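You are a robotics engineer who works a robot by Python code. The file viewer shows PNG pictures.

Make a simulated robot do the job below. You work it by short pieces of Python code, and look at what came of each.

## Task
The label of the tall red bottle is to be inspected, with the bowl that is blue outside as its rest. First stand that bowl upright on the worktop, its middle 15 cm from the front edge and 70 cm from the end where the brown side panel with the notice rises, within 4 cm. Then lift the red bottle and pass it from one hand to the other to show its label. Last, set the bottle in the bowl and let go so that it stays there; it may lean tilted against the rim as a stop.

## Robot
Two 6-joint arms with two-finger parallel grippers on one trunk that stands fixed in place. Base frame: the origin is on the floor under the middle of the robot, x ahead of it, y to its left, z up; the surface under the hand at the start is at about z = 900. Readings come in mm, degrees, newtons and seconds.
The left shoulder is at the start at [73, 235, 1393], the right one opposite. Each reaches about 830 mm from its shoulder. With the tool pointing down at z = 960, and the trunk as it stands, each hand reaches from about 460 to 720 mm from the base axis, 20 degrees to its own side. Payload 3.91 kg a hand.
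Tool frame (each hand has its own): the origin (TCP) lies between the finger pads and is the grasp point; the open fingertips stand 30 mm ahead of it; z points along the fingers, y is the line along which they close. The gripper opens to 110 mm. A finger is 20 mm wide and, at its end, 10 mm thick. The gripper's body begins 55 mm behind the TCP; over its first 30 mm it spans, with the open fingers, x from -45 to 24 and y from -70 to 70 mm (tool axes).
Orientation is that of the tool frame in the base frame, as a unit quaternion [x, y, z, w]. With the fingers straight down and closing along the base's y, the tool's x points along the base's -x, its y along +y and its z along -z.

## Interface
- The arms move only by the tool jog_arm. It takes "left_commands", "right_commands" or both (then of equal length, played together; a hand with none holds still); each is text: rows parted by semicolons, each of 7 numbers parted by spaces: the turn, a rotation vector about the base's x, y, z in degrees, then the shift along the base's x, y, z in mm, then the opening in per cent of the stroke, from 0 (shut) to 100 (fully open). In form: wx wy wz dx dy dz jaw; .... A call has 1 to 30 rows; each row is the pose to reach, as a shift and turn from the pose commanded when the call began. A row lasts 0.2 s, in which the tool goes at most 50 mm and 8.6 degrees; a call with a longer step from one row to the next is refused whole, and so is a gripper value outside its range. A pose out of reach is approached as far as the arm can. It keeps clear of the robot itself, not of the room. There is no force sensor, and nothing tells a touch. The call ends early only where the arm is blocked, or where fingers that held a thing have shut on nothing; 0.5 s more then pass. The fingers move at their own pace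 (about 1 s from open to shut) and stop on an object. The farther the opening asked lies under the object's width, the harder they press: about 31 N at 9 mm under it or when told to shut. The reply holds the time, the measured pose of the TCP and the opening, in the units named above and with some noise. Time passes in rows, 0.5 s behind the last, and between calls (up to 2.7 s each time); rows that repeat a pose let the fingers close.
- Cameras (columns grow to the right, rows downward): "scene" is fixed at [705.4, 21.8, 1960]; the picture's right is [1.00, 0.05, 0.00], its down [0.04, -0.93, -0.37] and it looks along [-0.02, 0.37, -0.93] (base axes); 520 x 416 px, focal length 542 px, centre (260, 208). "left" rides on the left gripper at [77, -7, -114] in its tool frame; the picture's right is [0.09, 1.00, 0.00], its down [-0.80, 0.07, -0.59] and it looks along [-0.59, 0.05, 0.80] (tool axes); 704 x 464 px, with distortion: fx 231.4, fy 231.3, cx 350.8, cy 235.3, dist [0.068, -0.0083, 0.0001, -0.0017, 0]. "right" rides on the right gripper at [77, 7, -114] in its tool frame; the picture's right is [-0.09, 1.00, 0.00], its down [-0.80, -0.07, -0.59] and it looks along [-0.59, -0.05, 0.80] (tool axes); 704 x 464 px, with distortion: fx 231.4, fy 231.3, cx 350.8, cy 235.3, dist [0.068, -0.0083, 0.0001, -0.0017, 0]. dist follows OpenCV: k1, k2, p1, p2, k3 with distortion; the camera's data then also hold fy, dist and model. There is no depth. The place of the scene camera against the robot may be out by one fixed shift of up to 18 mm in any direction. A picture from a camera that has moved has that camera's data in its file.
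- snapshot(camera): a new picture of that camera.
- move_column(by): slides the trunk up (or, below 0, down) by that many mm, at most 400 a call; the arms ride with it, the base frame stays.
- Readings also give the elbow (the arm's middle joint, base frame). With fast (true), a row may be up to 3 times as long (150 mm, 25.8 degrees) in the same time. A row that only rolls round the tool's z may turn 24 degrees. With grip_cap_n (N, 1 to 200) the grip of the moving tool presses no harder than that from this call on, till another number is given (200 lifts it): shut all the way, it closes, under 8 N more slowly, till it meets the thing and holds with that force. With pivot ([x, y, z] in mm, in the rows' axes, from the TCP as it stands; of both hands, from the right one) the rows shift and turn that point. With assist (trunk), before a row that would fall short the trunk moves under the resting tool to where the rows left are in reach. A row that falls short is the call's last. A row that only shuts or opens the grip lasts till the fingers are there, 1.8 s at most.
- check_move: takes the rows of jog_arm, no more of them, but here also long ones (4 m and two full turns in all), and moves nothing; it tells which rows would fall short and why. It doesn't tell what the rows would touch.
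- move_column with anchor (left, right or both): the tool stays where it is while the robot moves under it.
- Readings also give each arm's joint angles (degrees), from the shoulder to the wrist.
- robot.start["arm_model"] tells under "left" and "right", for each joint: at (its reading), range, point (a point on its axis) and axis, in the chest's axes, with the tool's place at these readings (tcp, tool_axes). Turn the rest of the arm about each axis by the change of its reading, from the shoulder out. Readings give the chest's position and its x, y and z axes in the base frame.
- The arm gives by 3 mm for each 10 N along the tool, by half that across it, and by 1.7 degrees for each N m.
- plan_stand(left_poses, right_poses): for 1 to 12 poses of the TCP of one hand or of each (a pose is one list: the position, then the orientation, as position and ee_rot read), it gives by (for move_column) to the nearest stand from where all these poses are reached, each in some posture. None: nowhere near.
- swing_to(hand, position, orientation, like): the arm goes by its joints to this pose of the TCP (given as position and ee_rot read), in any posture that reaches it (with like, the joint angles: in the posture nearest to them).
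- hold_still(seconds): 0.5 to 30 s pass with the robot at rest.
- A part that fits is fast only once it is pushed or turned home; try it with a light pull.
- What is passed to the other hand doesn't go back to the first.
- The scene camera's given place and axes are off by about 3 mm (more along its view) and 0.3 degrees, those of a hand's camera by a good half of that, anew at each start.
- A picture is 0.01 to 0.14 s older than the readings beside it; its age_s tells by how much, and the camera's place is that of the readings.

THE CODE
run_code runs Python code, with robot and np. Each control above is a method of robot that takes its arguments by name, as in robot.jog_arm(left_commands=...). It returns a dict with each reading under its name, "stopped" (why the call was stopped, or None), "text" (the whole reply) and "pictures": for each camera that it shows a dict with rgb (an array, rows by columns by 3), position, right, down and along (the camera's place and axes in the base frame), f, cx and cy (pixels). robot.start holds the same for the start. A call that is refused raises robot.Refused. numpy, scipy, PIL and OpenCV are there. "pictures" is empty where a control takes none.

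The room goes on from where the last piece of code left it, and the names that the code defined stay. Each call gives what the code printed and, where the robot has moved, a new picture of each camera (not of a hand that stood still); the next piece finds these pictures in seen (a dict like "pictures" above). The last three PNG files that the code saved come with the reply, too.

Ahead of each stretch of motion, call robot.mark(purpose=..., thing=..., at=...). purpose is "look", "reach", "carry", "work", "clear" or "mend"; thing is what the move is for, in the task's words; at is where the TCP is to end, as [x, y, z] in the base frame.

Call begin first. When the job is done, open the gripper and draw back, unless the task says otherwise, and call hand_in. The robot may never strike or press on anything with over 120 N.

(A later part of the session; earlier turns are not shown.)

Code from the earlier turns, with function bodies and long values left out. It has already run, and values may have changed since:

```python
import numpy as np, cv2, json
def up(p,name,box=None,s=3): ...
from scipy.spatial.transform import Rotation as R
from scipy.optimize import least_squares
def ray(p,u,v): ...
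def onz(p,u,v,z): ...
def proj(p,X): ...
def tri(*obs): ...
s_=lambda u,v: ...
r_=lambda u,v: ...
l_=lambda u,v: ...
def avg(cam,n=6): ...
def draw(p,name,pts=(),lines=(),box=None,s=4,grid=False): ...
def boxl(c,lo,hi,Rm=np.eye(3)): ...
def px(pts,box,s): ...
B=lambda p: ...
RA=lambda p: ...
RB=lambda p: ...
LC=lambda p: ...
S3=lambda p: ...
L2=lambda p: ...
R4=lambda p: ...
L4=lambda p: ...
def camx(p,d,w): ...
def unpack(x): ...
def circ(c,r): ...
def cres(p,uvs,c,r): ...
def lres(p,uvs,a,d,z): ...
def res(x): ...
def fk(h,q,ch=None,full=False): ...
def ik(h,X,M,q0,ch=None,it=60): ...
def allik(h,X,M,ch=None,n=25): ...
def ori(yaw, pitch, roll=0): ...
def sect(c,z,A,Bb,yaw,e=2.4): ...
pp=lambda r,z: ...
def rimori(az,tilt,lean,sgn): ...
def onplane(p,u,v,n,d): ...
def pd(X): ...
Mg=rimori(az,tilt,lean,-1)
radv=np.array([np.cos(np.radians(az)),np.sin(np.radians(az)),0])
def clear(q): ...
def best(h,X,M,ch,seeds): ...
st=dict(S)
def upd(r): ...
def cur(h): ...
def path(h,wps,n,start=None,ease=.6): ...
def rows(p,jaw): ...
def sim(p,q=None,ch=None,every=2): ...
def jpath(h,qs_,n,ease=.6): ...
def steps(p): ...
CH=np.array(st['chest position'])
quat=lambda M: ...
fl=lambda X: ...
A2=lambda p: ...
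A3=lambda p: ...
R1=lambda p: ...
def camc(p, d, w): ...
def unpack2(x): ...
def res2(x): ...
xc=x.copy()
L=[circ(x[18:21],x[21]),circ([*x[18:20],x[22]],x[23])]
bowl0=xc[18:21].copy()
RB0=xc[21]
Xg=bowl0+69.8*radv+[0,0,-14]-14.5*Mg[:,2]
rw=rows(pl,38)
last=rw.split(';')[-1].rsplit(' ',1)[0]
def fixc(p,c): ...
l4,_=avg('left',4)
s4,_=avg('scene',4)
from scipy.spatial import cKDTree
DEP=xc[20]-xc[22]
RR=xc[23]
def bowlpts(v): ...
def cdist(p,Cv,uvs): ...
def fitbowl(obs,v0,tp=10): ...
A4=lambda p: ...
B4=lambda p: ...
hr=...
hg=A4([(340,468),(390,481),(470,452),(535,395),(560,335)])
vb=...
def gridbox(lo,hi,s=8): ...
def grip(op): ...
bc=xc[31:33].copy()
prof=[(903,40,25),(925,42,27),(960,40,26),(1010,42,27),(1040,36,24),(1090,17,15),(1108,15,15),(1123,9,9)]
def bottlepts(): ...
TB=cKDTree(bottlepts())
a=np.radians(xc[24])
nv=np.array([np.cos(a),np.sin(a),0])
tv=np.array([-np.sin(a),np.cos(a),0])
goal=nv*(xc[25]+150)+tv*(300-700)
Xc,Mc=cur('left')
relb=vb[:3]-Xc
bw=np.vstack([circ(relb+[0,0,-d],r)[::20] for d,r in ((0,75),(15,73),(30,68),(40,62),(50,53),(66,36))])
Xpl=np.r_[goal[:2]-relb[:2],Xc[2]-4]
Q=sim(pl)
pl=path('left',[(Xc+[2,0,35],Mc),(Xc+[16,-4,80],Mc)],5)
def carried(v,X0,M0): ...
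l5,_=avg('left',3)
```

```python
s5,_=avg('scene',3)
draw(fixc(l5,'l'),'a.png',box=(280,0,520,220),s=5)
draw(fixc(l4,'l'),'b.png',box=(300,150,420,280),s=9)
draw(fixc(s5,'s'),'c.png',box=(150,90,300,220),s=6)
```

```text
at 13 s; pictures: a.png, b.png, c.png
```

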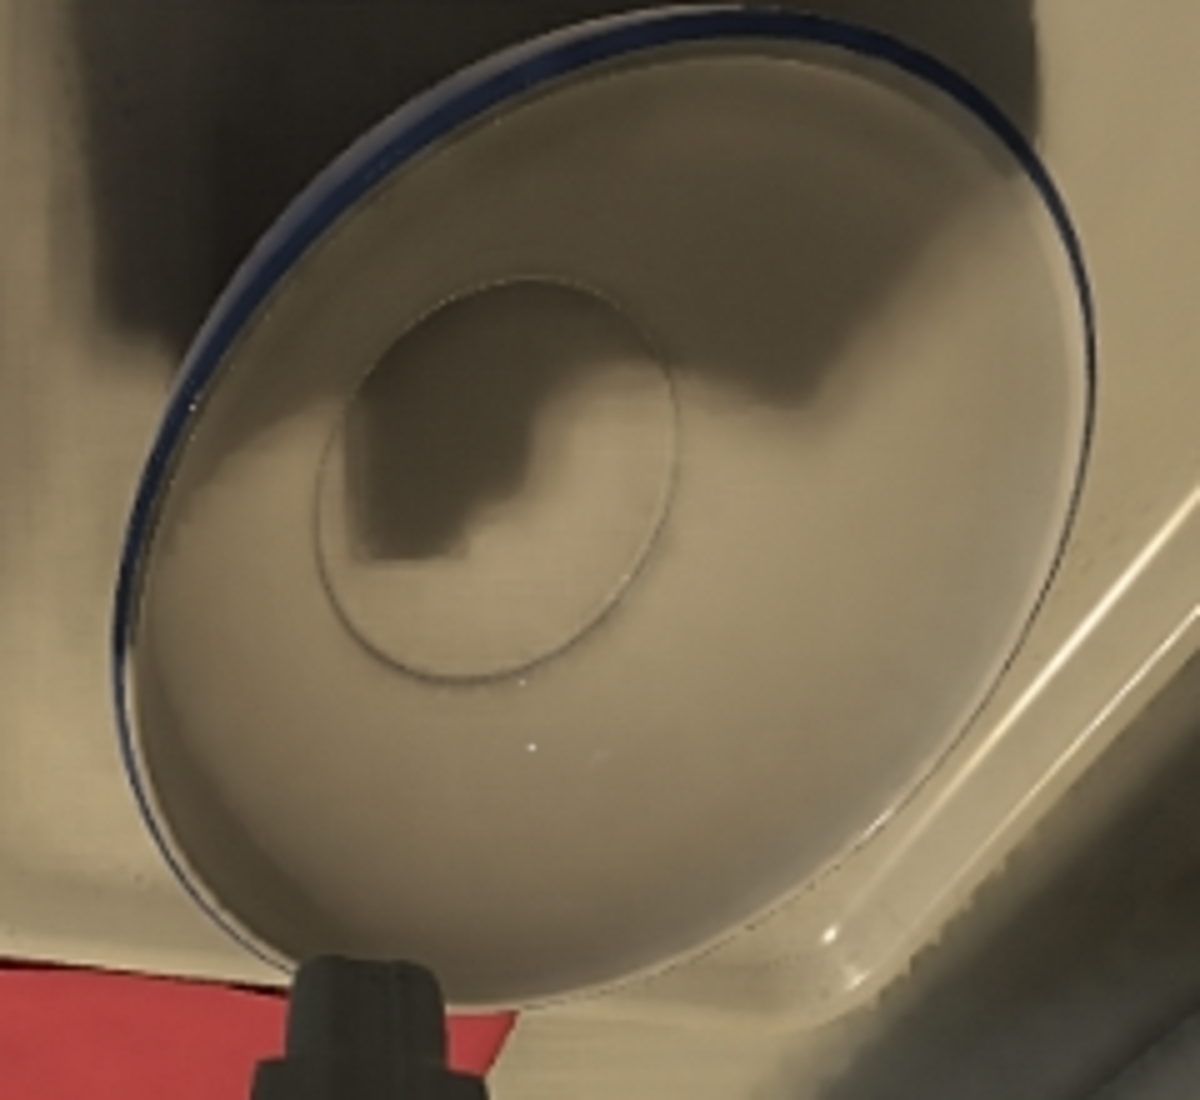

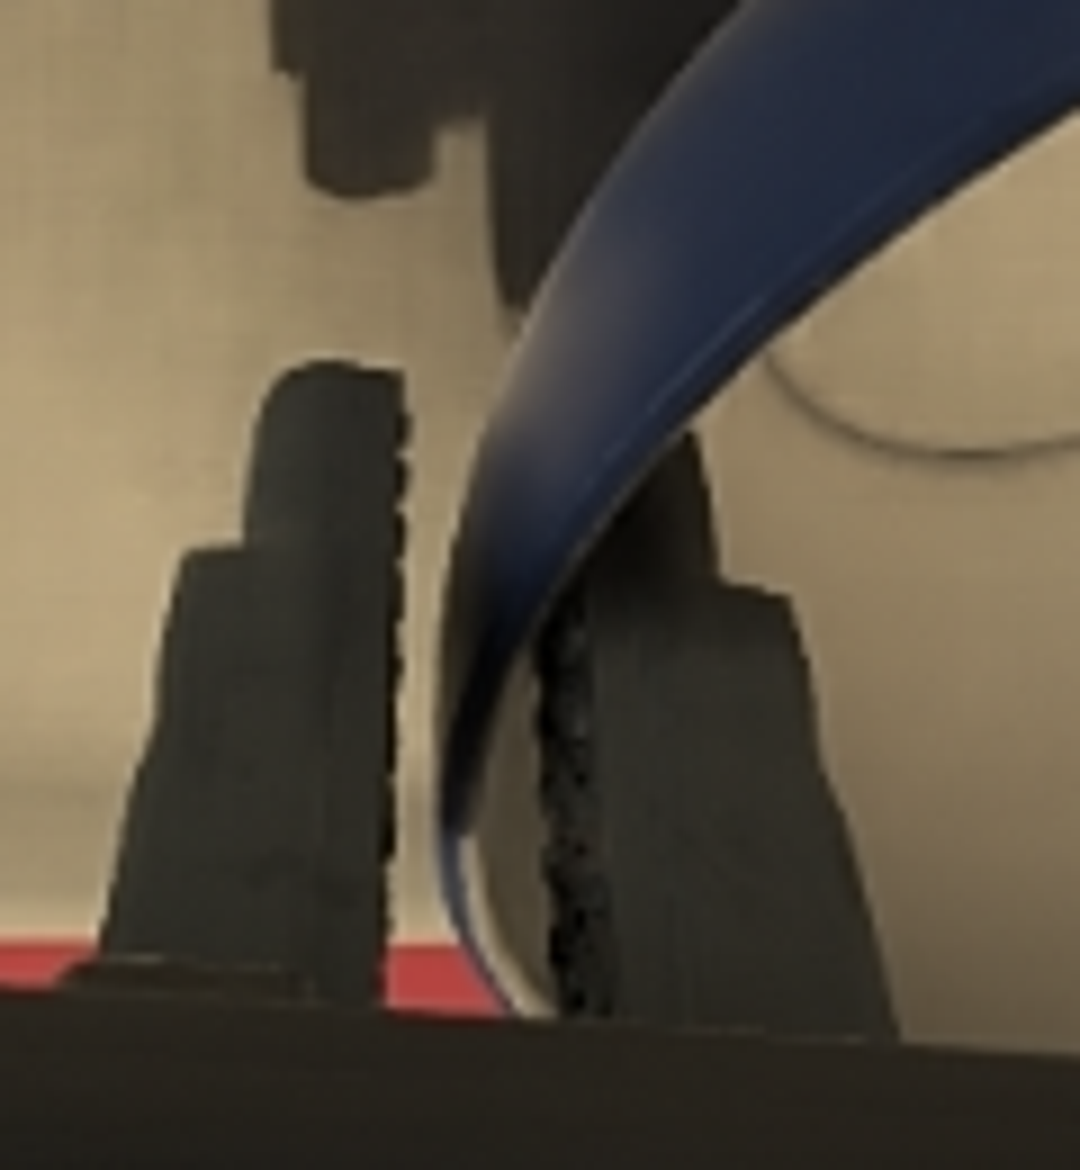

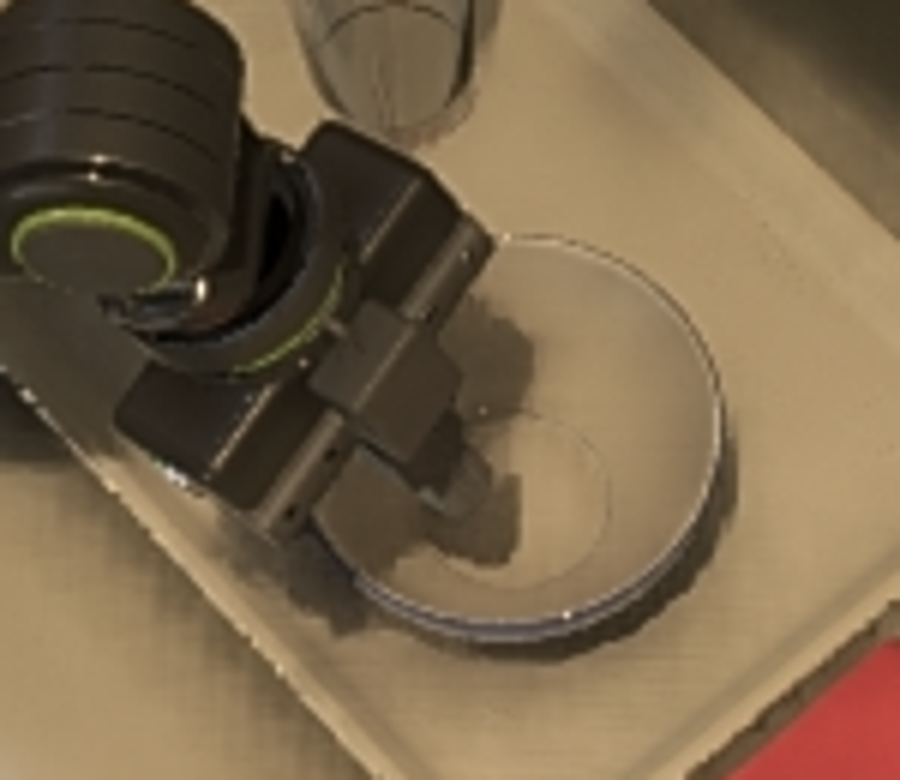

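```python
A5=lambda p:px(p,(280,0),5)
vb=fitbowl([(fixc(l5,'l'),A5([(132,650),(198,410),(330,240),(500,112),(740,45),(930,95),(1050,230),(1085,380),(1045,585),(875,828),(700,950),(500,1004),(280,955),(170,840)]),A5([(520,276),(400,338),(318,500),(365,645),(465,682),(600,615),(678,430),(630,316)])),
 (fixc(s5,'s'),B4([(530,238),(650,282),(718,420),(670,555),(510,622),(380,582)]),B4([(515,412),(608,495),(515,588)]))],np.r_[618,515,971,0,0],tp=.3)
az,lean,tilt=229,6,27
Mg=rimori(az,tilt,lean,-1);radv=np.array([np.cos(np.radians(az)),np.sin(np.radians(az)),0])
ct,sn=np.cos(np.radians(tilt)),np.sin(np.radians(tilt));s0,a0=67.5,-32.7+26
Xg=vb[:3]+radv*(s0*ct-a0*sn)-np.array([0,0,s0*sn+a0*ct])-4*Mg[:,2];print('Xg',Xg,'lowest',(grip(30)@Mg.T+Xg)[:,2].min())
print(ik('left',Xg,Mg,st['left_joint angles']))
for yaw in (-5,0,5,10):
    Z=R.from_euler('z',yaw,degrees=True).as_matrix();X=np.r_[goal[:2],vb[2]-4]+Z@(Xg-vb[:3]);M=Z@Mg
    print(yaw,X,'clear',TB.query(grip(30)@M.T+X)[0].min())
    for dz in(0,-50,-100): print('    ',dz,ik('left',X-[4,4,-2],M,[50,0,0,40,0,-70,-20],CH+[0,0,dz]))
Xpre=Xg-72*Mg[:,2]
pl=path('left',[(Xpre,Mg)],5);steps(pl);sim(pl,every=1)
```

```text
bowl [618.7 513.3 970.1   0.    0.2] res [ 0.   0.6  0.2  0.6 -0.4 -0.1  0.1 -0.4 -0.3  0.5  0.7 -0.  -0.4 -1.  -0.6  0.3  0.4 -0.2  0.4  0.6  0.2 -1.  -0.5 -0.6  0.8  1.1 -0.1  0.2 -0.5 -1.3  0.8
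 -0.1 -0.6]
Xg [575.7 464.5 948.9] lowest 908.2690884602165
(array([ 19.1,  28.2,   0. ,  74.8,  12. , -72.2, -43.1]), np.float64(0.03993613663563026))
-5 [717.7 151.8 944.9] clear 24.684325760437936
     0 (array([ 51.4,  -4.2,   0. ,  30.7, -19.3, -61.5, -26.1]), np.float64(0.008301121131357494))
     -50 (array([ 49.2,  -4.3,   0. ,  44.8, -18.1, -72.8, -30.7]), np.float64(0.0003226991335695513))
     -100 (array([ 49.8,  -4. ,   0. ,  53.6, -17.1, -81.7, -33.6]), np.float64(0.0007229322418225837))
0 [721.8 147.9 944.9] clear 35.46052515958021
     0 (array([ 56.7,  -4.6,   0. ,  20.4, -21. , -58.8, -17.7]), np.float64(0.00845350137269413))
     -50 (array([ 52.2,  -4.7,   0. ,  39.1, -19.7, -72.3, -23.9]), np.float64(0.0009223264998738988))
     -100 (array([ 52.3,  -4.5,   0. ,  48.9, -18.8, -81.5, -27.3]), np.float64(0.0008614727879602626))
5 [726.2 144.3 944.9] clear 46.827266024864166
     0 (array([ 58.7,  -4.9,   0. ,  17. , -22.1, -59.7, -11.2]), np.float64(6.600412325482296))
     -50 (array([ 56.1,  -5. ,   0. ,  31.7, -20.9, -71. , -16.7]), np.float64(0.02521393803060367))
     -100 (array([ 55.3,  -4.8,   0. ,  43.3, -20. , -81. , -20.9]), np.float64(0.004540530570419119))
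10 [730.9 141.2 944.9] clear 58.26977158832045
     0 (array([ 59.2,  -5.2,   0. ,  17. , -22.8, -62.5,  -5.9]), np.float64(17.623855959008843))
     -50 (array([ 62.2,  -5.1,   0. ,  19.6, -21.3, -67.6,  -8.5]), np.float64(0.02704550311556213))
     -100 (array([ 58.9,  -5. ,   0. ,  36.2, -20.7, -79.9, -14.1]), np.float64(0.04548236172902435))
left max step 16.7 mm 5.0 deg
0 [ 590.4  463.6 1044.4] [ 24.   38.8   0.   81.9  35.3 -85.6 -34.7] err 0.0 el [ 236.9  443.3 1156.5] panel 170/162
1 [ 579.3  458.6 1035.9] [ 21.6  37.    0.   85.7  30.  -86.3 -35.2] err 0.0 el [ 226.   436.5 1144.3] panel 174/165
2 [ 566.8  453.  1026.4] [ 19.   34.8   0.   89.5  23.6 -86.8 -36.4] err 0.0 el [ 213.5  426.8 1130.5] panel 180/172
3 [ 555.6  448.  1018. ] [ 16.8  32.5   0.   92.4  17.7 -87.1 -37.8] err 0.0 el [ 202.2  416.4 1118.1] panel 189/181
4 [ 548.7  444.9 1012.8] [ 15.4  31.    0.   94.1  14.  -87.2 -38.9] err 0.0 el [ 194.8  409.  1110.5] panel 196/187
at 13 s; pictures: none, as the robot has not moved
```

```python
robot.mark(purpose='mend',thing='bowl that is blue outside',at=fl(Xg))
pl=path('left',[(Xpre+[4,2,2],Mg),(Xg-50*Mg[:,2],Mg),(Xg,Mg)],12);steps(pl);print(pl['X'])
r=upd(robot.jog_arm(left_commands=rows(pl,28)))
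l6,_=avg('left',3)
draw(fixc(l6,'l'),'a.png',lines=bowlpts(vb),box=(280,80,640,300),s=4)
```

```text
left max step 18.9 mm 3.8 deg
[[ 590.3  463.  1049.4]
 [ 581.2  458.5 1048.2]
 [ 571.9  454.1 1045.3]
 [ 563.6  450.6 1040.5]
 [ 557.5  448.3 1033.5]
 [ 553.8  447.2 1024.7]
 [ 552.7  446.9 1014.7]
 [ 556.2  450.2  996.4]
 [ 561.   454.2  980.1]
 [ 566.5  458.2  966.5]
 [ 571.7  461.8  955.9]
 [ 575.7  464.5  948.9]]
t: 15.9
left_position: [576.5, 464.4, 947.7]
left_ee_rot: [0.351, 0.905, 0.201, 0.13]
left_opening: 30.9
left_joint angles: [18.1, 28.1, 0.0, 77.1, 11.8, -73.0, -42.4]
left_elbow: [209.1, 391.3, 1108.2]
right_position: [555.3, -85.8, 1234.6]
right_ee_rot: [-0.336, 0.719, 0.256, 0.552]
right_opening: 110.0
right_joint angles: [21.8, 5.9, 0.0, 119.2, 49.4, -73.3, -25.2]
right_elbow: [235.5, -262.7, 1076.0]
left joints allow a turn about the tool's z of: [130.0, -210.0]
trunk travel left (down, up): [-887.0, 53.0]
chest position: [7.4, 1.7, 1392.1]
chest axes: [[1.0, 0.0, -0.004], [0.0, 1.0, -0.001], [0.004, 0.001, 1.0]]
at 16 s; pictures: scene, left, a.png
```

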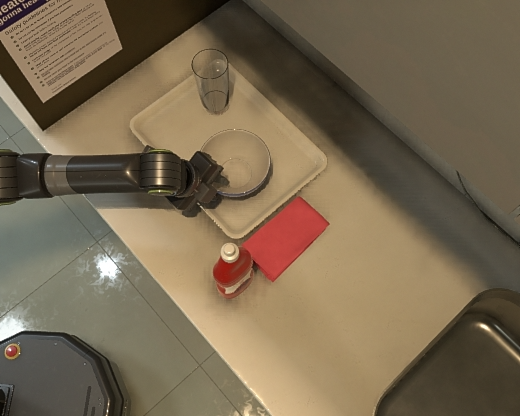

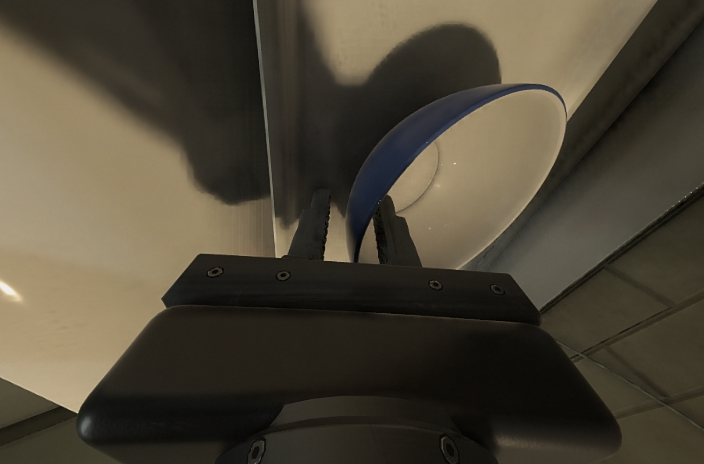

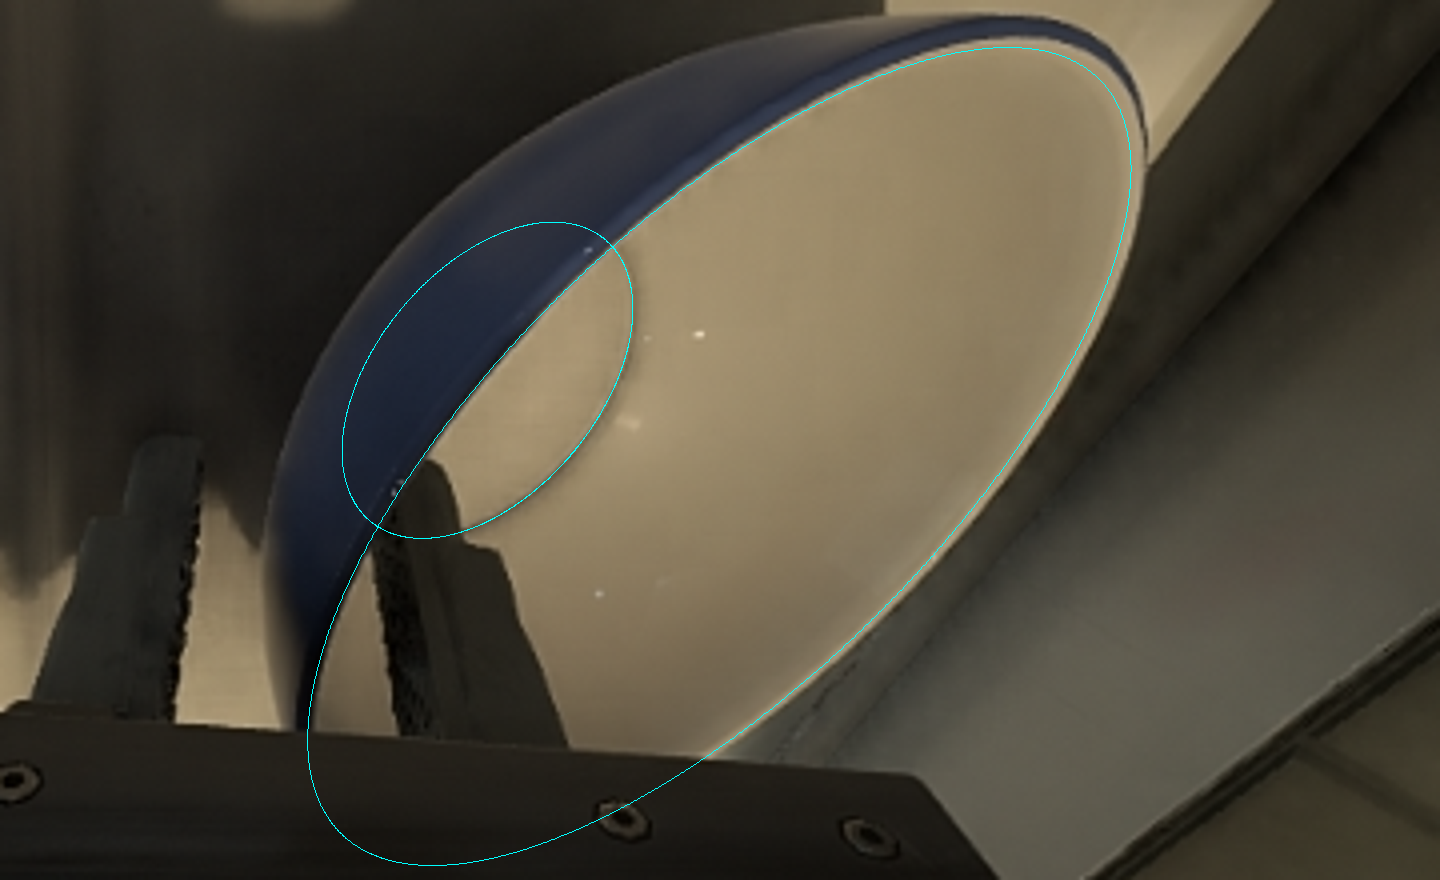

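```python
r=upd(robot.jog_arm(left_commands='0 0 0 0 0 0 0;0 0 0 0 0 0 0;0 0 0 0 0 0 0'))
l7,_=avg('left',3);s7,_=avg('scene',3)
draw(fixc(l7,'l'),'a.png',lines=bowlpts(vb),box=(280,80,640,300),s=4)
draw(fixc(s7,'s'),'b.png',lines=bowlpts(vb),box=(150,90,300,220),s=6)
```

```text
t: 17.2
left_position: [575.4, 463.5, 948.5]
left_ee_rot: [0.352, 0.905, 0.2, 0.13]
left_opening: 14.6
left_joint angles: [18.0, 28.1, 0.0, 77.1, 11.8, -73.0, -42.5]
left_elbow: [208.5, 393.6, 1105.0]
right_position: [555.1, -85.9, 1234.7]
right_ee_rot: [-0.335, 0.719, 0.255, 0.553]
right_opening: 110.0
right_joint angles: [21.8, 5.9, 0.0, 119.2, 49.4, -73.3, -25.2]
right_elbow: [235.5, -262.7, 1076.0]
left joints allow a turn about the tool's z of: [130.0, -210.0]
trunk travel left (down, up): [-887.0, 53.0]
chest position: [7.2, 1.7, 1392.1]
chest axes: [[1.0, 0.0, -0.0039], [0.0, 1.0, -0.001], [0.0039, 0.001, 1.0]]
at 17 s; pictures: scene, left, a.png, b.png
```

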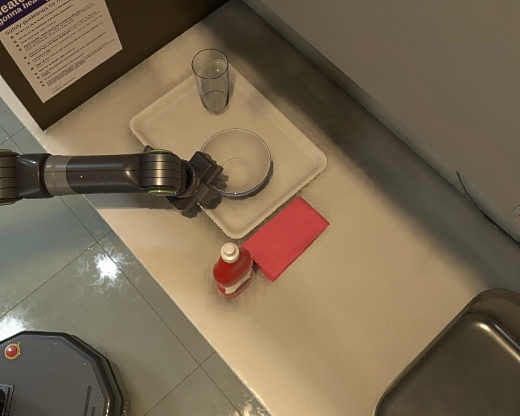

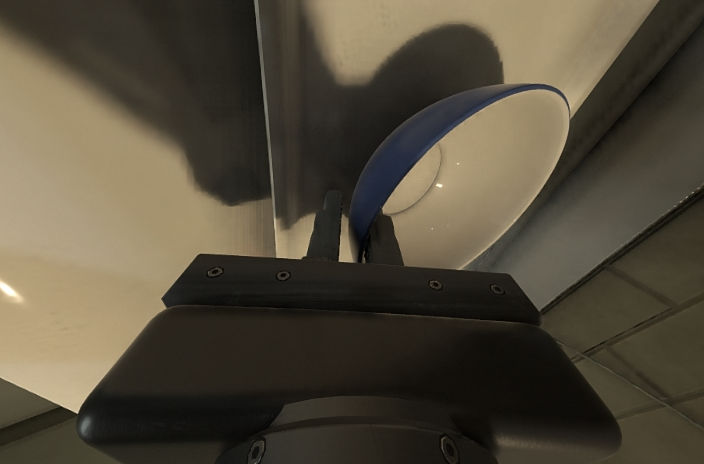

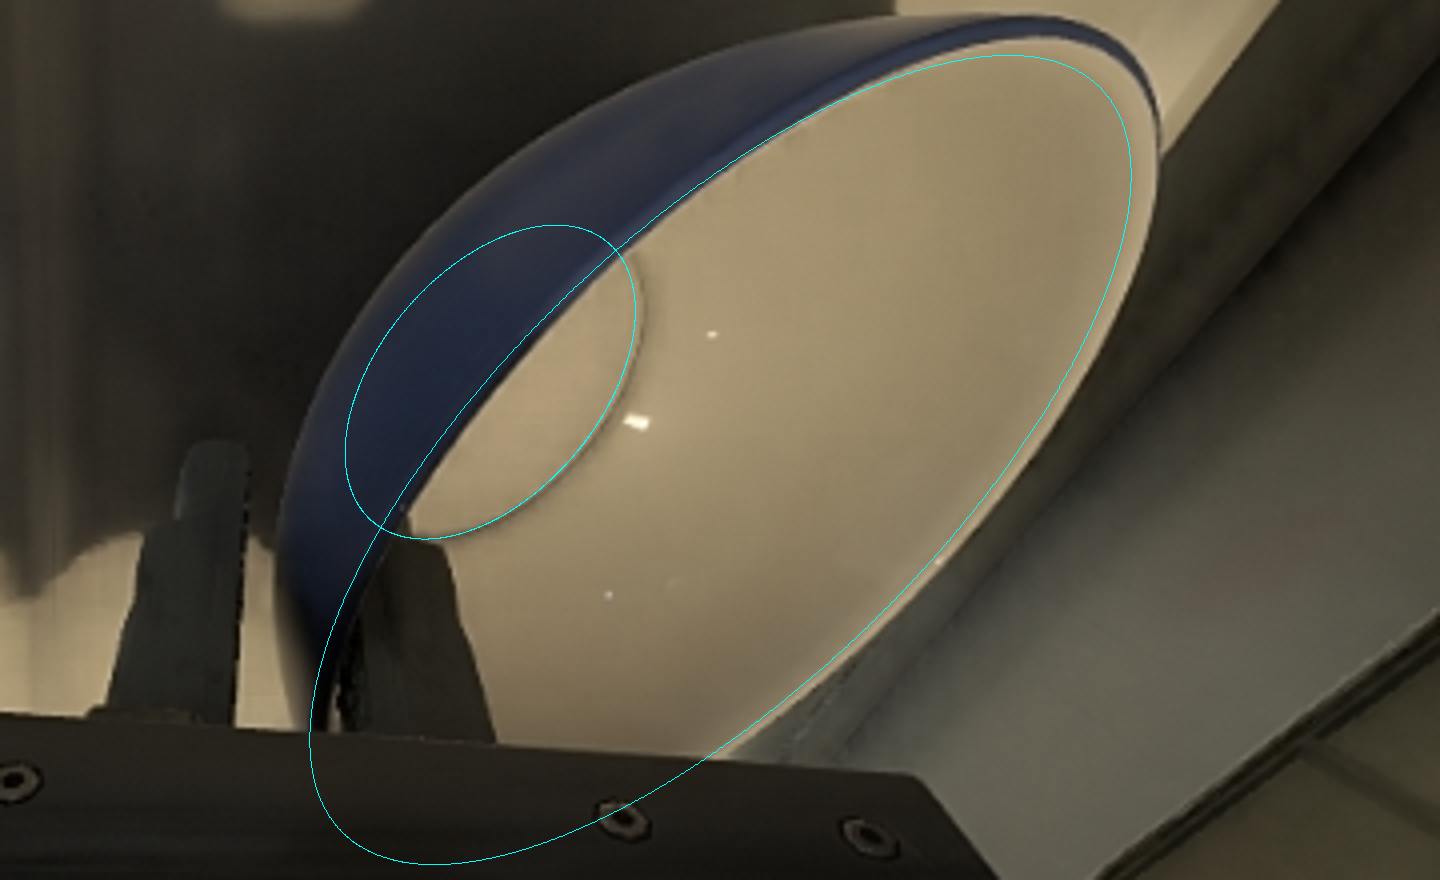

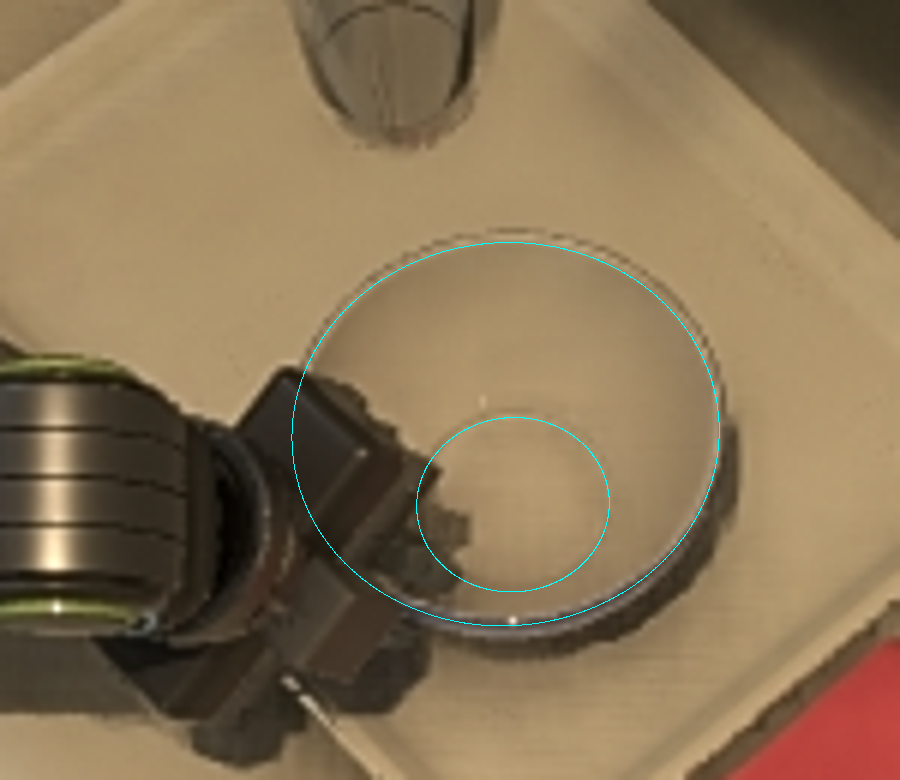

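```python
Xc,Mc=cur('left');Xpick=Xc.copy()
A7=lambda p:px(p,(280,80),4)
hr=A7([(330,700),(400,525),(500,385),(620,255),(770,135),(900,68),(1040,39),(1130,75),(1157,170),(1100,355),(950,565),(760,730)]);hg=A7([(643,310),(600,435),(520,510),(450,538)])
vb7=fitbowl([(fixc(l7,'l'),hr,hg),(fixc(s7,'s'),B4([(400,262),(520,234),(650,278),(720,420),(670,553),(510,620)]),[])],vb,tp=1)
robot.mark(purpose='carry',thing='bowl that is blue outside',at=[725,145,945])
pl=path('left',[(Xc+[0,0,26],Mc)],4);steps(pl)
r=upd(robot.jog_arm(left_commands=rows(pl,0)))
l8,_=avg('left',3)
draw(fixc(l8,'l'),'a.png',lines=carried(vb7,Xc,Mc),box=(280,40,640,300),s=4)
```

```text
bowl [618.4 515.5 972.   -0.3  -0.3] res [-0.3 -0.3 -0.  -0.4 -0.7  0.1  0.8  0.4 -0.1 -0.1 -0.   0.9  1.1 -0.5 -1.3 -0.2 -0.4 -0.1 -0.2  0.1  0.6  0.3  1.1  0.6]
left max step 8.0 mm 0.0 deg
t: 18.3
left_position: [576.4, 464.5, 974.1]
left_ee_rot: [0.352, 0.905, 0.2, 0.127]
left_opening: 14.6
left_joint angles: [18.6, 29.7, 0.0, 81.1, 13.0, -77.9, -42.0]
left_elbow: [213.1, 401.8, 1112.3]
right_position: [555.2, -85.7, 1234.6]
right_ee_rot: [-0.335, 0.719, 0.255, 0.553]
right_opening: 110.0
right_joint angles: [21.8, 6.0, 0.0, 119.3, 49.5, -73.3, -25.2]
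right_elbow: [235.5, -262.7, 1076.0]
left joints allow a turn about the tool's z of: [130.0, -210.0]
trunk travel left (down, up): [-887.0, 53.0]
chest position: [7.6, 2.2, 1392.1]
chest axes: [[1.0, 0.0, -0.0042], [0.0, 1.0, -0.0014], [0.0042, 0.0014, 1.0]]
at 18 s; pictures: scene, left, a.png
```

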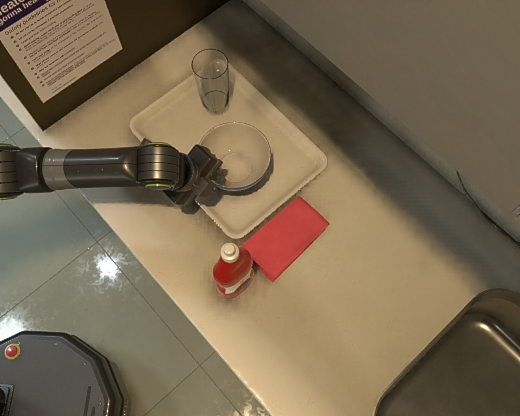

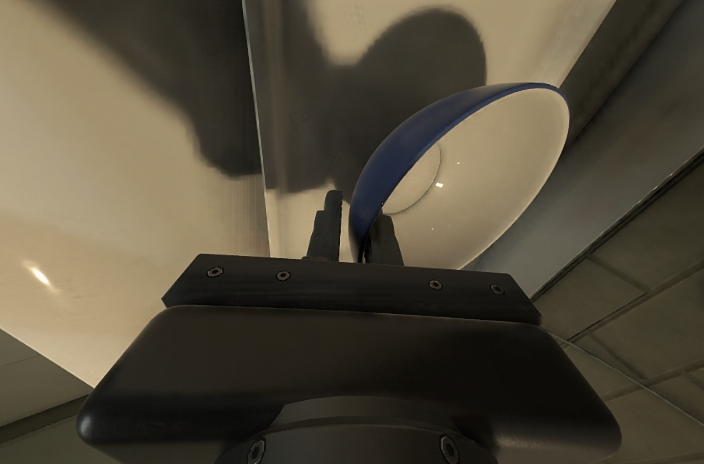

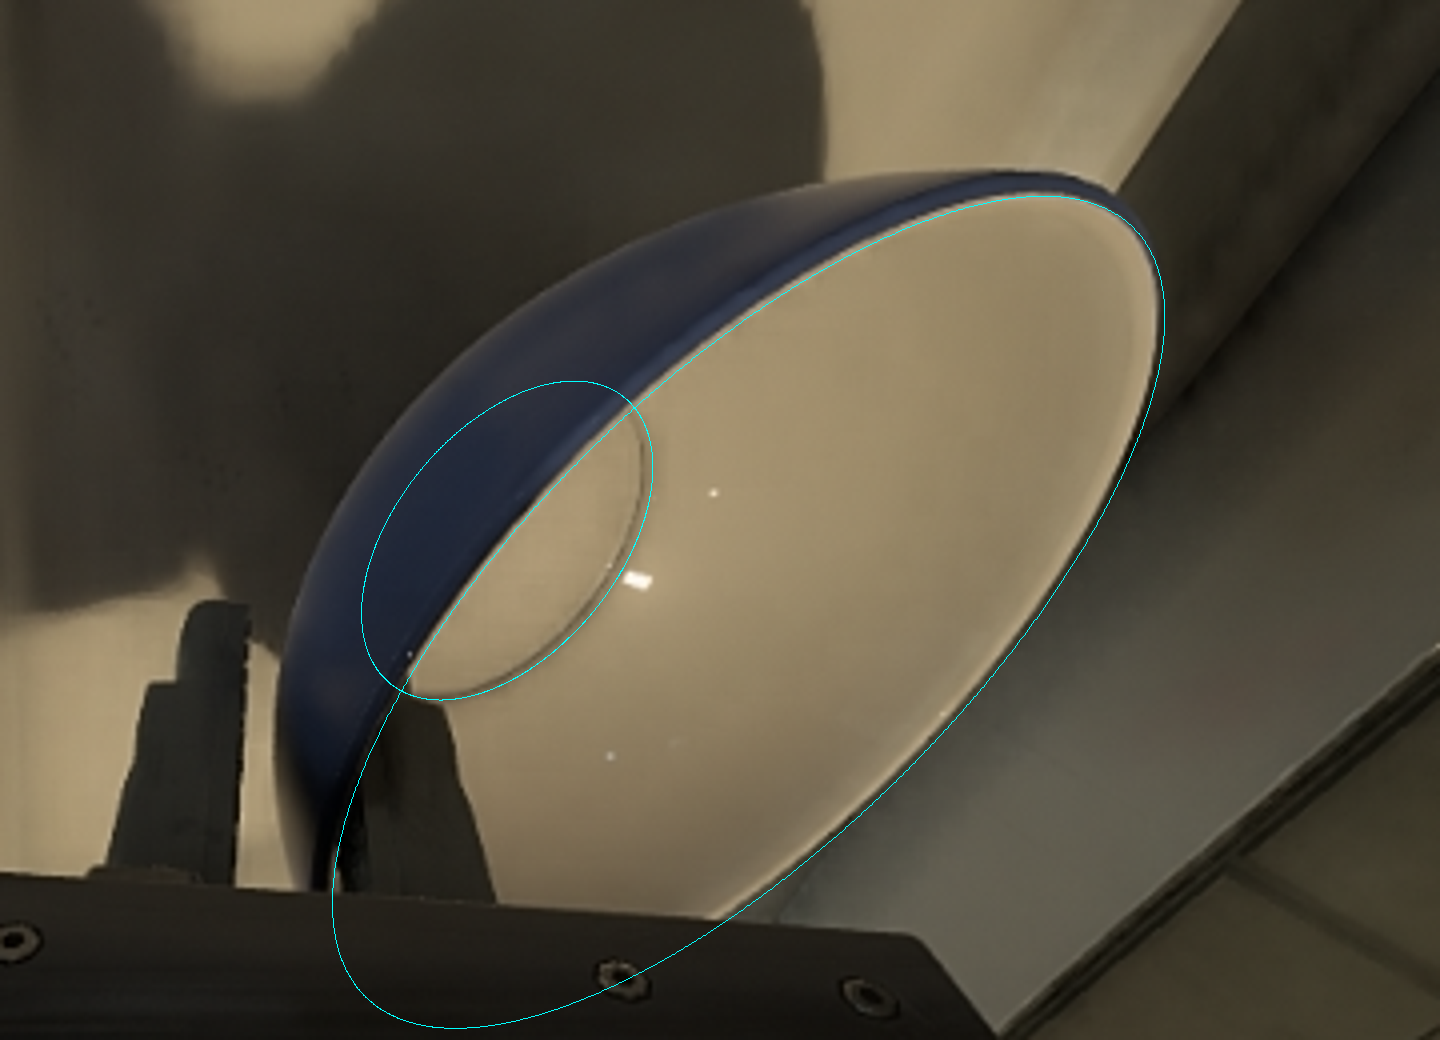

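```python
Z=R.from_euler('z',4,degrees=True).as_matrix();Mpl=Z@Mc;relb=vb7[:3]-Xc
Xpl=np.r_[goal[:2]-(Z@relb)[:2],Xc[2]-4];print(Xpl)
bwt=np.vstack([circ(relb+[0,0,-d],r+5)[::20] for d,r in ((0,75),(15,73),(30,68),(40,62),(50,53),(67,36))])@Mc
pl=path('left',[([590,460,1025],Mc),([640,425,1110],Mc),([700,320,1160],Mc),([Xpl[0],200,1140],Mpl),(Xpl+[0,6,125],Mpl),(Xpl+[0,0,80],Mpl)],20,ease=.8);steps(pl);Q=sim(pl,every=4)
for X,M,q in zip(pl['X'],pl['M'],Q):
    J=fk('left',q,full=True)[2];fa=np.linspace(J[3][0],J[5][0],20)
    print(X,'grip %d bowl %d arm %d'%(TB.query(grip(15)@M.T+X)[0].min(),TB.query(bwt@M.T+X)[0].min(),TB.query(fa)[0].min()-45))
print(robot.check_move(left_commands=rows(pl,0))['text'])
```

```text
[725.5 141.8 944.5]
left max step 40.5 mm 1.6 deg
3 [ 595.2  457.6 1038. ] [ 23.6  32.1   0.   85.5  15.2 -86.9 -41.3] err 0.0 el [ 241.2  410.  1132.9] panel 203/197
7 [ 659.9  400.2 1131.2] [ 39.7  26.5   0.   81.2   9.2 -98.7 -42.4] err 0.0 el [ 327.5  365.7 1172.8] panel 279/280
11 [ 716.6  259.9 1154.7] [ 52.8   8.9   0.   68.2  -8.  -99.4 -36.9] err 0.0 el [ 385.7  247.7 1202.9] panel 411/416
15 [ 725.5  155.4 1090.4] [ 54.9  -3.5   0.   53.3 -18.6 -89.2 -25.9] err 0.0 el [ 380.7  171.3 1203.9] panel 476/481
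19 [ 725.5  141.8 1024.5] [ 54.1  -5.3   0.   42.  -20.7 -78.1 -20.8] err 0.0 el [ 375.2  161.6 1199.3] panel 483/486
[578.1 464.3 982.8] grip 88 bowl 121 arm 131
[581.4 463.4 997.2] grip 88 bowl 120 arm 133
[ 586.9  461.3 1016. ] grip 87 bowl 120 arm 135
[ 595.2  457.6 1038. ] grip 85 bowl 119 arm 137
[ 608.2  450.2 1063.7] grip 77 bowl 117 arm 139
[ 624.6  438.5 1090.1] grip 61 bowl 115 arm 143
[ 641.8  423.2 1112. ] grip 46 bowl 109 arm 147
[ 659.9  400.2 1131.2] grip 34 bowl 97 arm 147
[ 678.8  368.8 1148.5] grip 44 bowl 85 arm 144
[ 695.   333.9 1158.9] grip 51 bowl 72 arm 141
[ 706.5  298.7 1159.2] grip 51 bowl 61 arm 138
[ 716.6  259.9 1154.7] grip 60 bowl 52 arm 141
[ 723.6  223.6 1147.3] grip 82 bowl 50 arm 149
[ 725.5  195.6 1137.9] grip 99 bowl 50 arm 158
[ 725.5  172.4 1117.1] grip 91 bowl 50 arm 161
[ 725.5  155.4 1090.4] grip 80 bowl 52 arm 160
[ 725.5  147.3 1067.2] grip 73 bowl 54 arm 157
[ 725.5  143.7 1048.3] grip 69 bowl 52 arm 152
[ 725.5  142.1 1033.5] grip 66 bowl 51 arm 149
[ 725.5  141.8 1024.5] grip 65 bowl 50 arm 146
every row is in reach
at 18 s; pictures: scene
```

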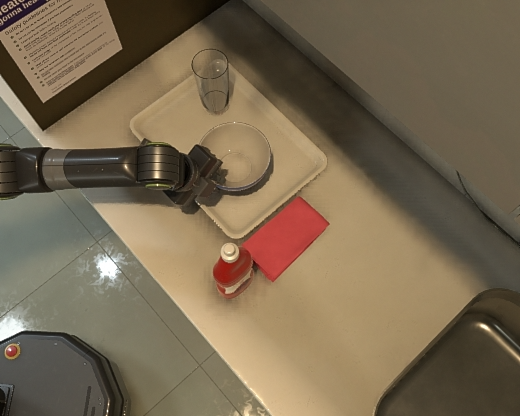

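```python
pl=path('left',[([590,462,1035],Mc),([636,435,1122],Mc),([698,325,1168],Mc),([Xpl[0],200,1140],Mpl),(Xpl+[0,6,125],Mpl),(Xpl+[0,0,80],Mpl)],21,ease=.8);steps(pl)
cl=min(TB.query(grip(15)@M.T+X)[0].min() for X,M in zip(pl['X'],pl['M']));print(cl);assert cl>40
robot.mark(purpose='carry',thing='bowl that is blue outside',at=fl(Xpl))
r=upd(robot.jog_arm(left_commands=rows(pl,0)))
assert r['stopped'] is None and r['left_opening']>13
r=upd(robot.move_column(by=-60))
l9,_=avg('left',3);s9,_=avg('scene',3)
draw(fixc(l9,'l'),'a.png',lines=carried(vb7,Xc,Mc),box=(280,40,640,300),s=3)
draw(fixc(s9,'s'),'b.png',lines=carried(vb7,Xc,Mc),box=(190,220,370,400),s=5)
```

```text
left max step 41.2 mm 1.6 deg
50.625125412119665
t: 23.0
left_position: [725.4, 138.6, 1025.9]
left_ee_rot: [0.321, 0.916, 0.206, 0.125]
left_opening: 14.6
left_joint angles: [53.4, -5.5, 0.0, 43.4, -21.1, -78.3, -21.1]
left_elbow: [373.0, 161.2, 1196.0]
right_position: [556.3, -87.6, 1233.5]
right_ee_rot: [-0.335, 0.719, 0.256, 0.552]
right_opening: 110.0
right_joint angles: [21.7, 5.9, 0.0, 119.5, 49.4, -73.4, -25.1]
right_elbow: [233.0, -263.2, 1075.7]
left joints allow a turn about the tool's z of: [150.0, -190.0]
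trunk travel left (down, up): [-887.0, 53.0]
chest position: [7.7, -0.7, 1392.2]
chest axes: [[1.0, 0.0, -0.0052], [0.0, 1.0, 0.0004], [0.0052, -0.0004, 1.0]]
t: 24.3
left_position: [724.6, 139.9, 964.8]
left_ee_rot: [0.321, 0.916, 0.206, 0.125]
left_opening: 14.6
left_joint angles: [53.5, -5.5, 0.0, 43.1, -21.0, -78.2, -21.1]
left_elbow: [370.3, 163.3, 1134.6]
right_position: [555.9, -86.7, 1175.6]
right_ee_rot: [-0.335, 0.718, 0.256, 0.553]
right_opening: 110.0
right_joint angles: [21.8, 5.9, 0.0, 119.5, 49.4, -73.4, -25.1]
right_elbow: [236.9, -264.5, 1016.2]
trunk travel left (down, up): [-827.0, 113.0]
chest position: [7.5, 0.5, 1332.4]
chest axes: [[1.0, 0.0, -0.0053], [0.0, 1.0, 0.0004], [0.0053, -0.0004, 1.0]]
at 24 s; pictures: scene, right, left, a.png, b.png
```

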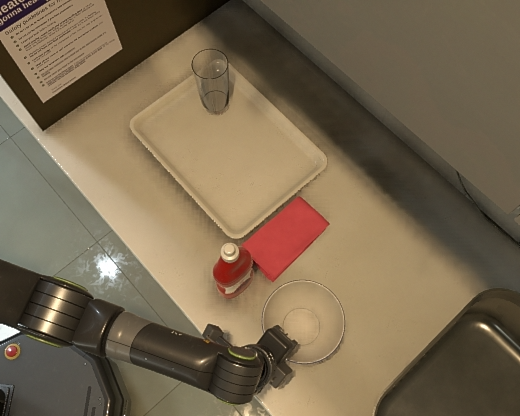

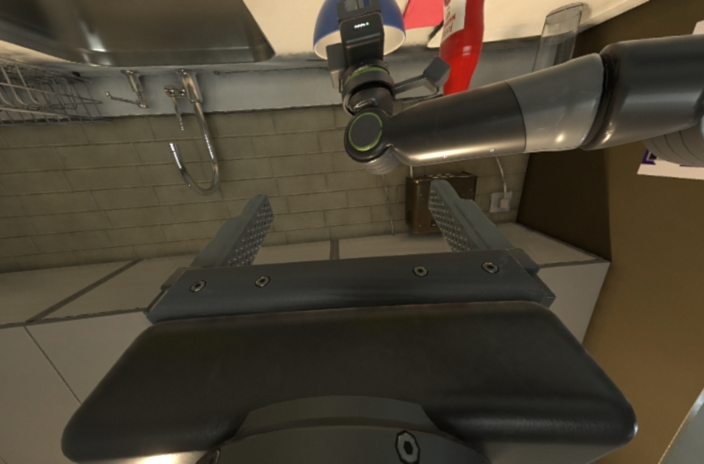

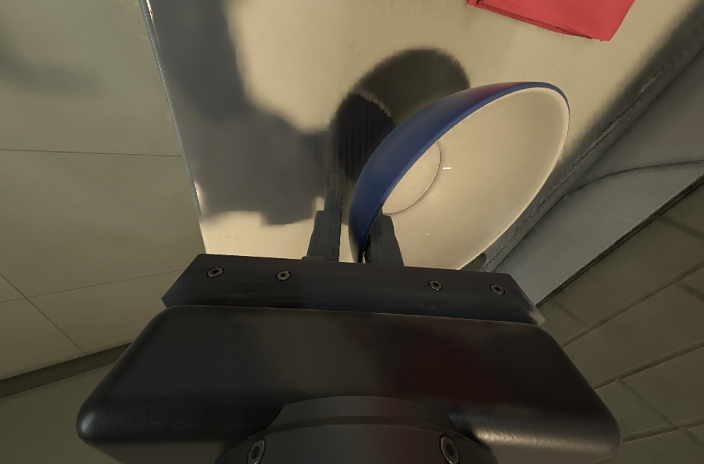

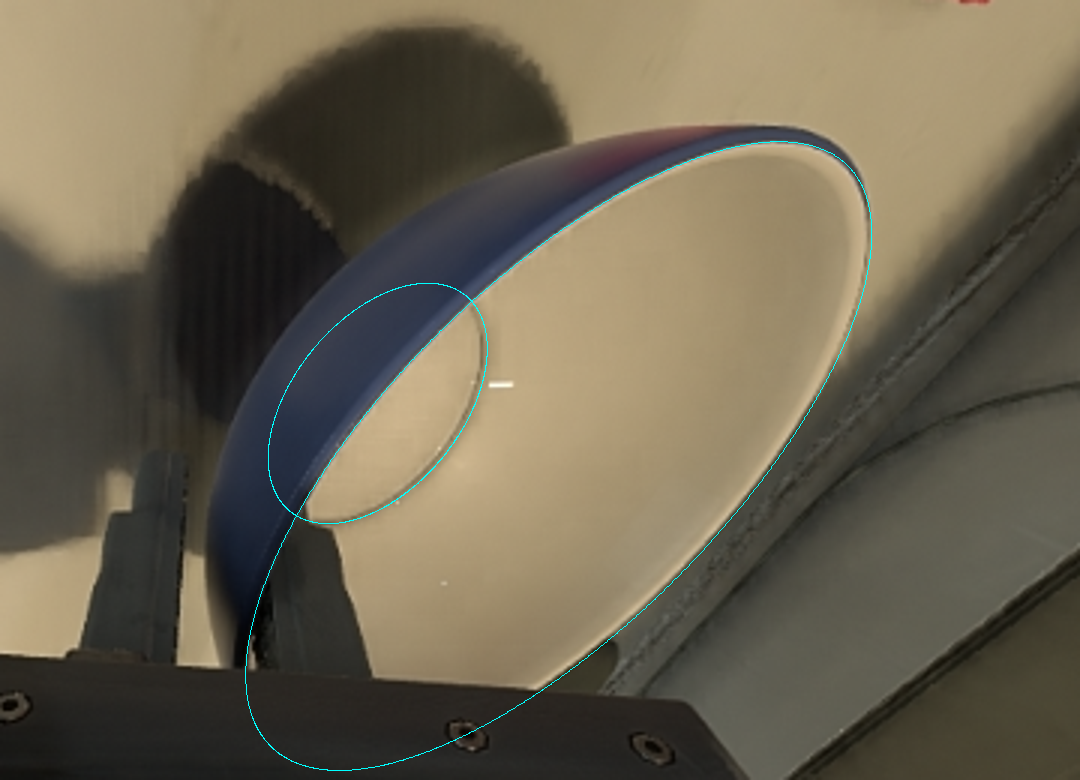

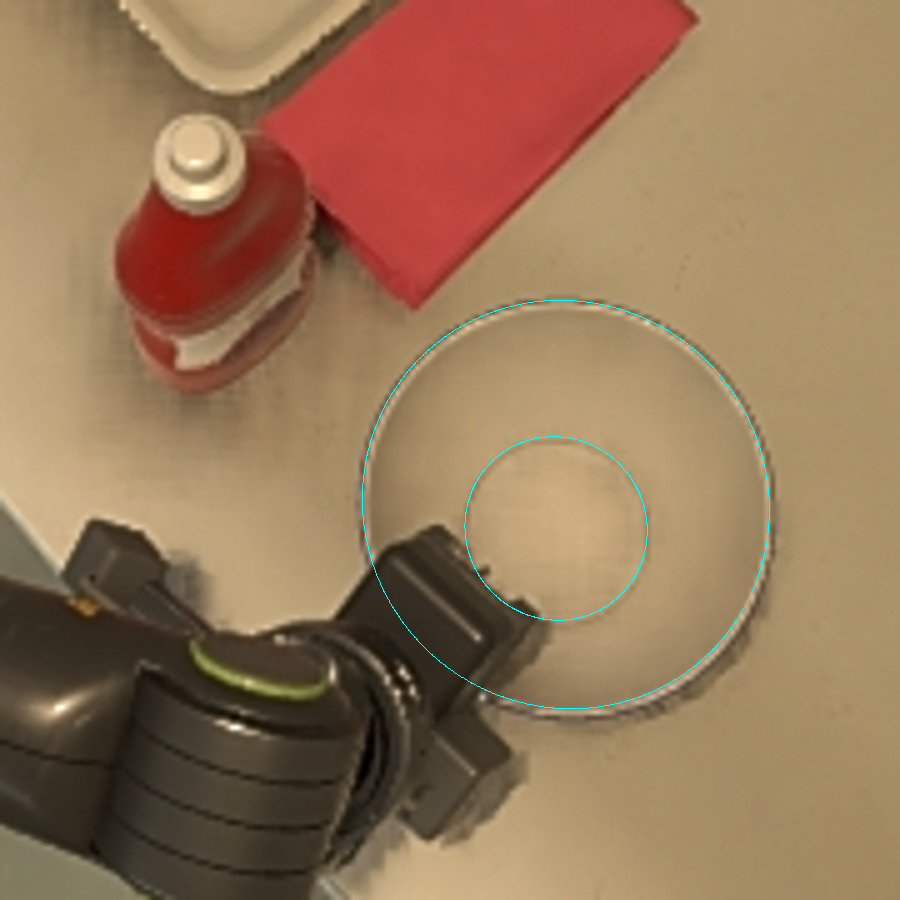

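```python
draw(fixc(l9,'l'),'a.png',box=(450,0,650,60),s=8)
draw(fixc(l5,'l'),'b.png',box=(130,165,400,335),s=6)
draw(fixc(s9,'s'),'c.png',box=(205,190,335,305),s=10)
```

```text
at 24 s; pictures: a.png, b.png, c.png
```

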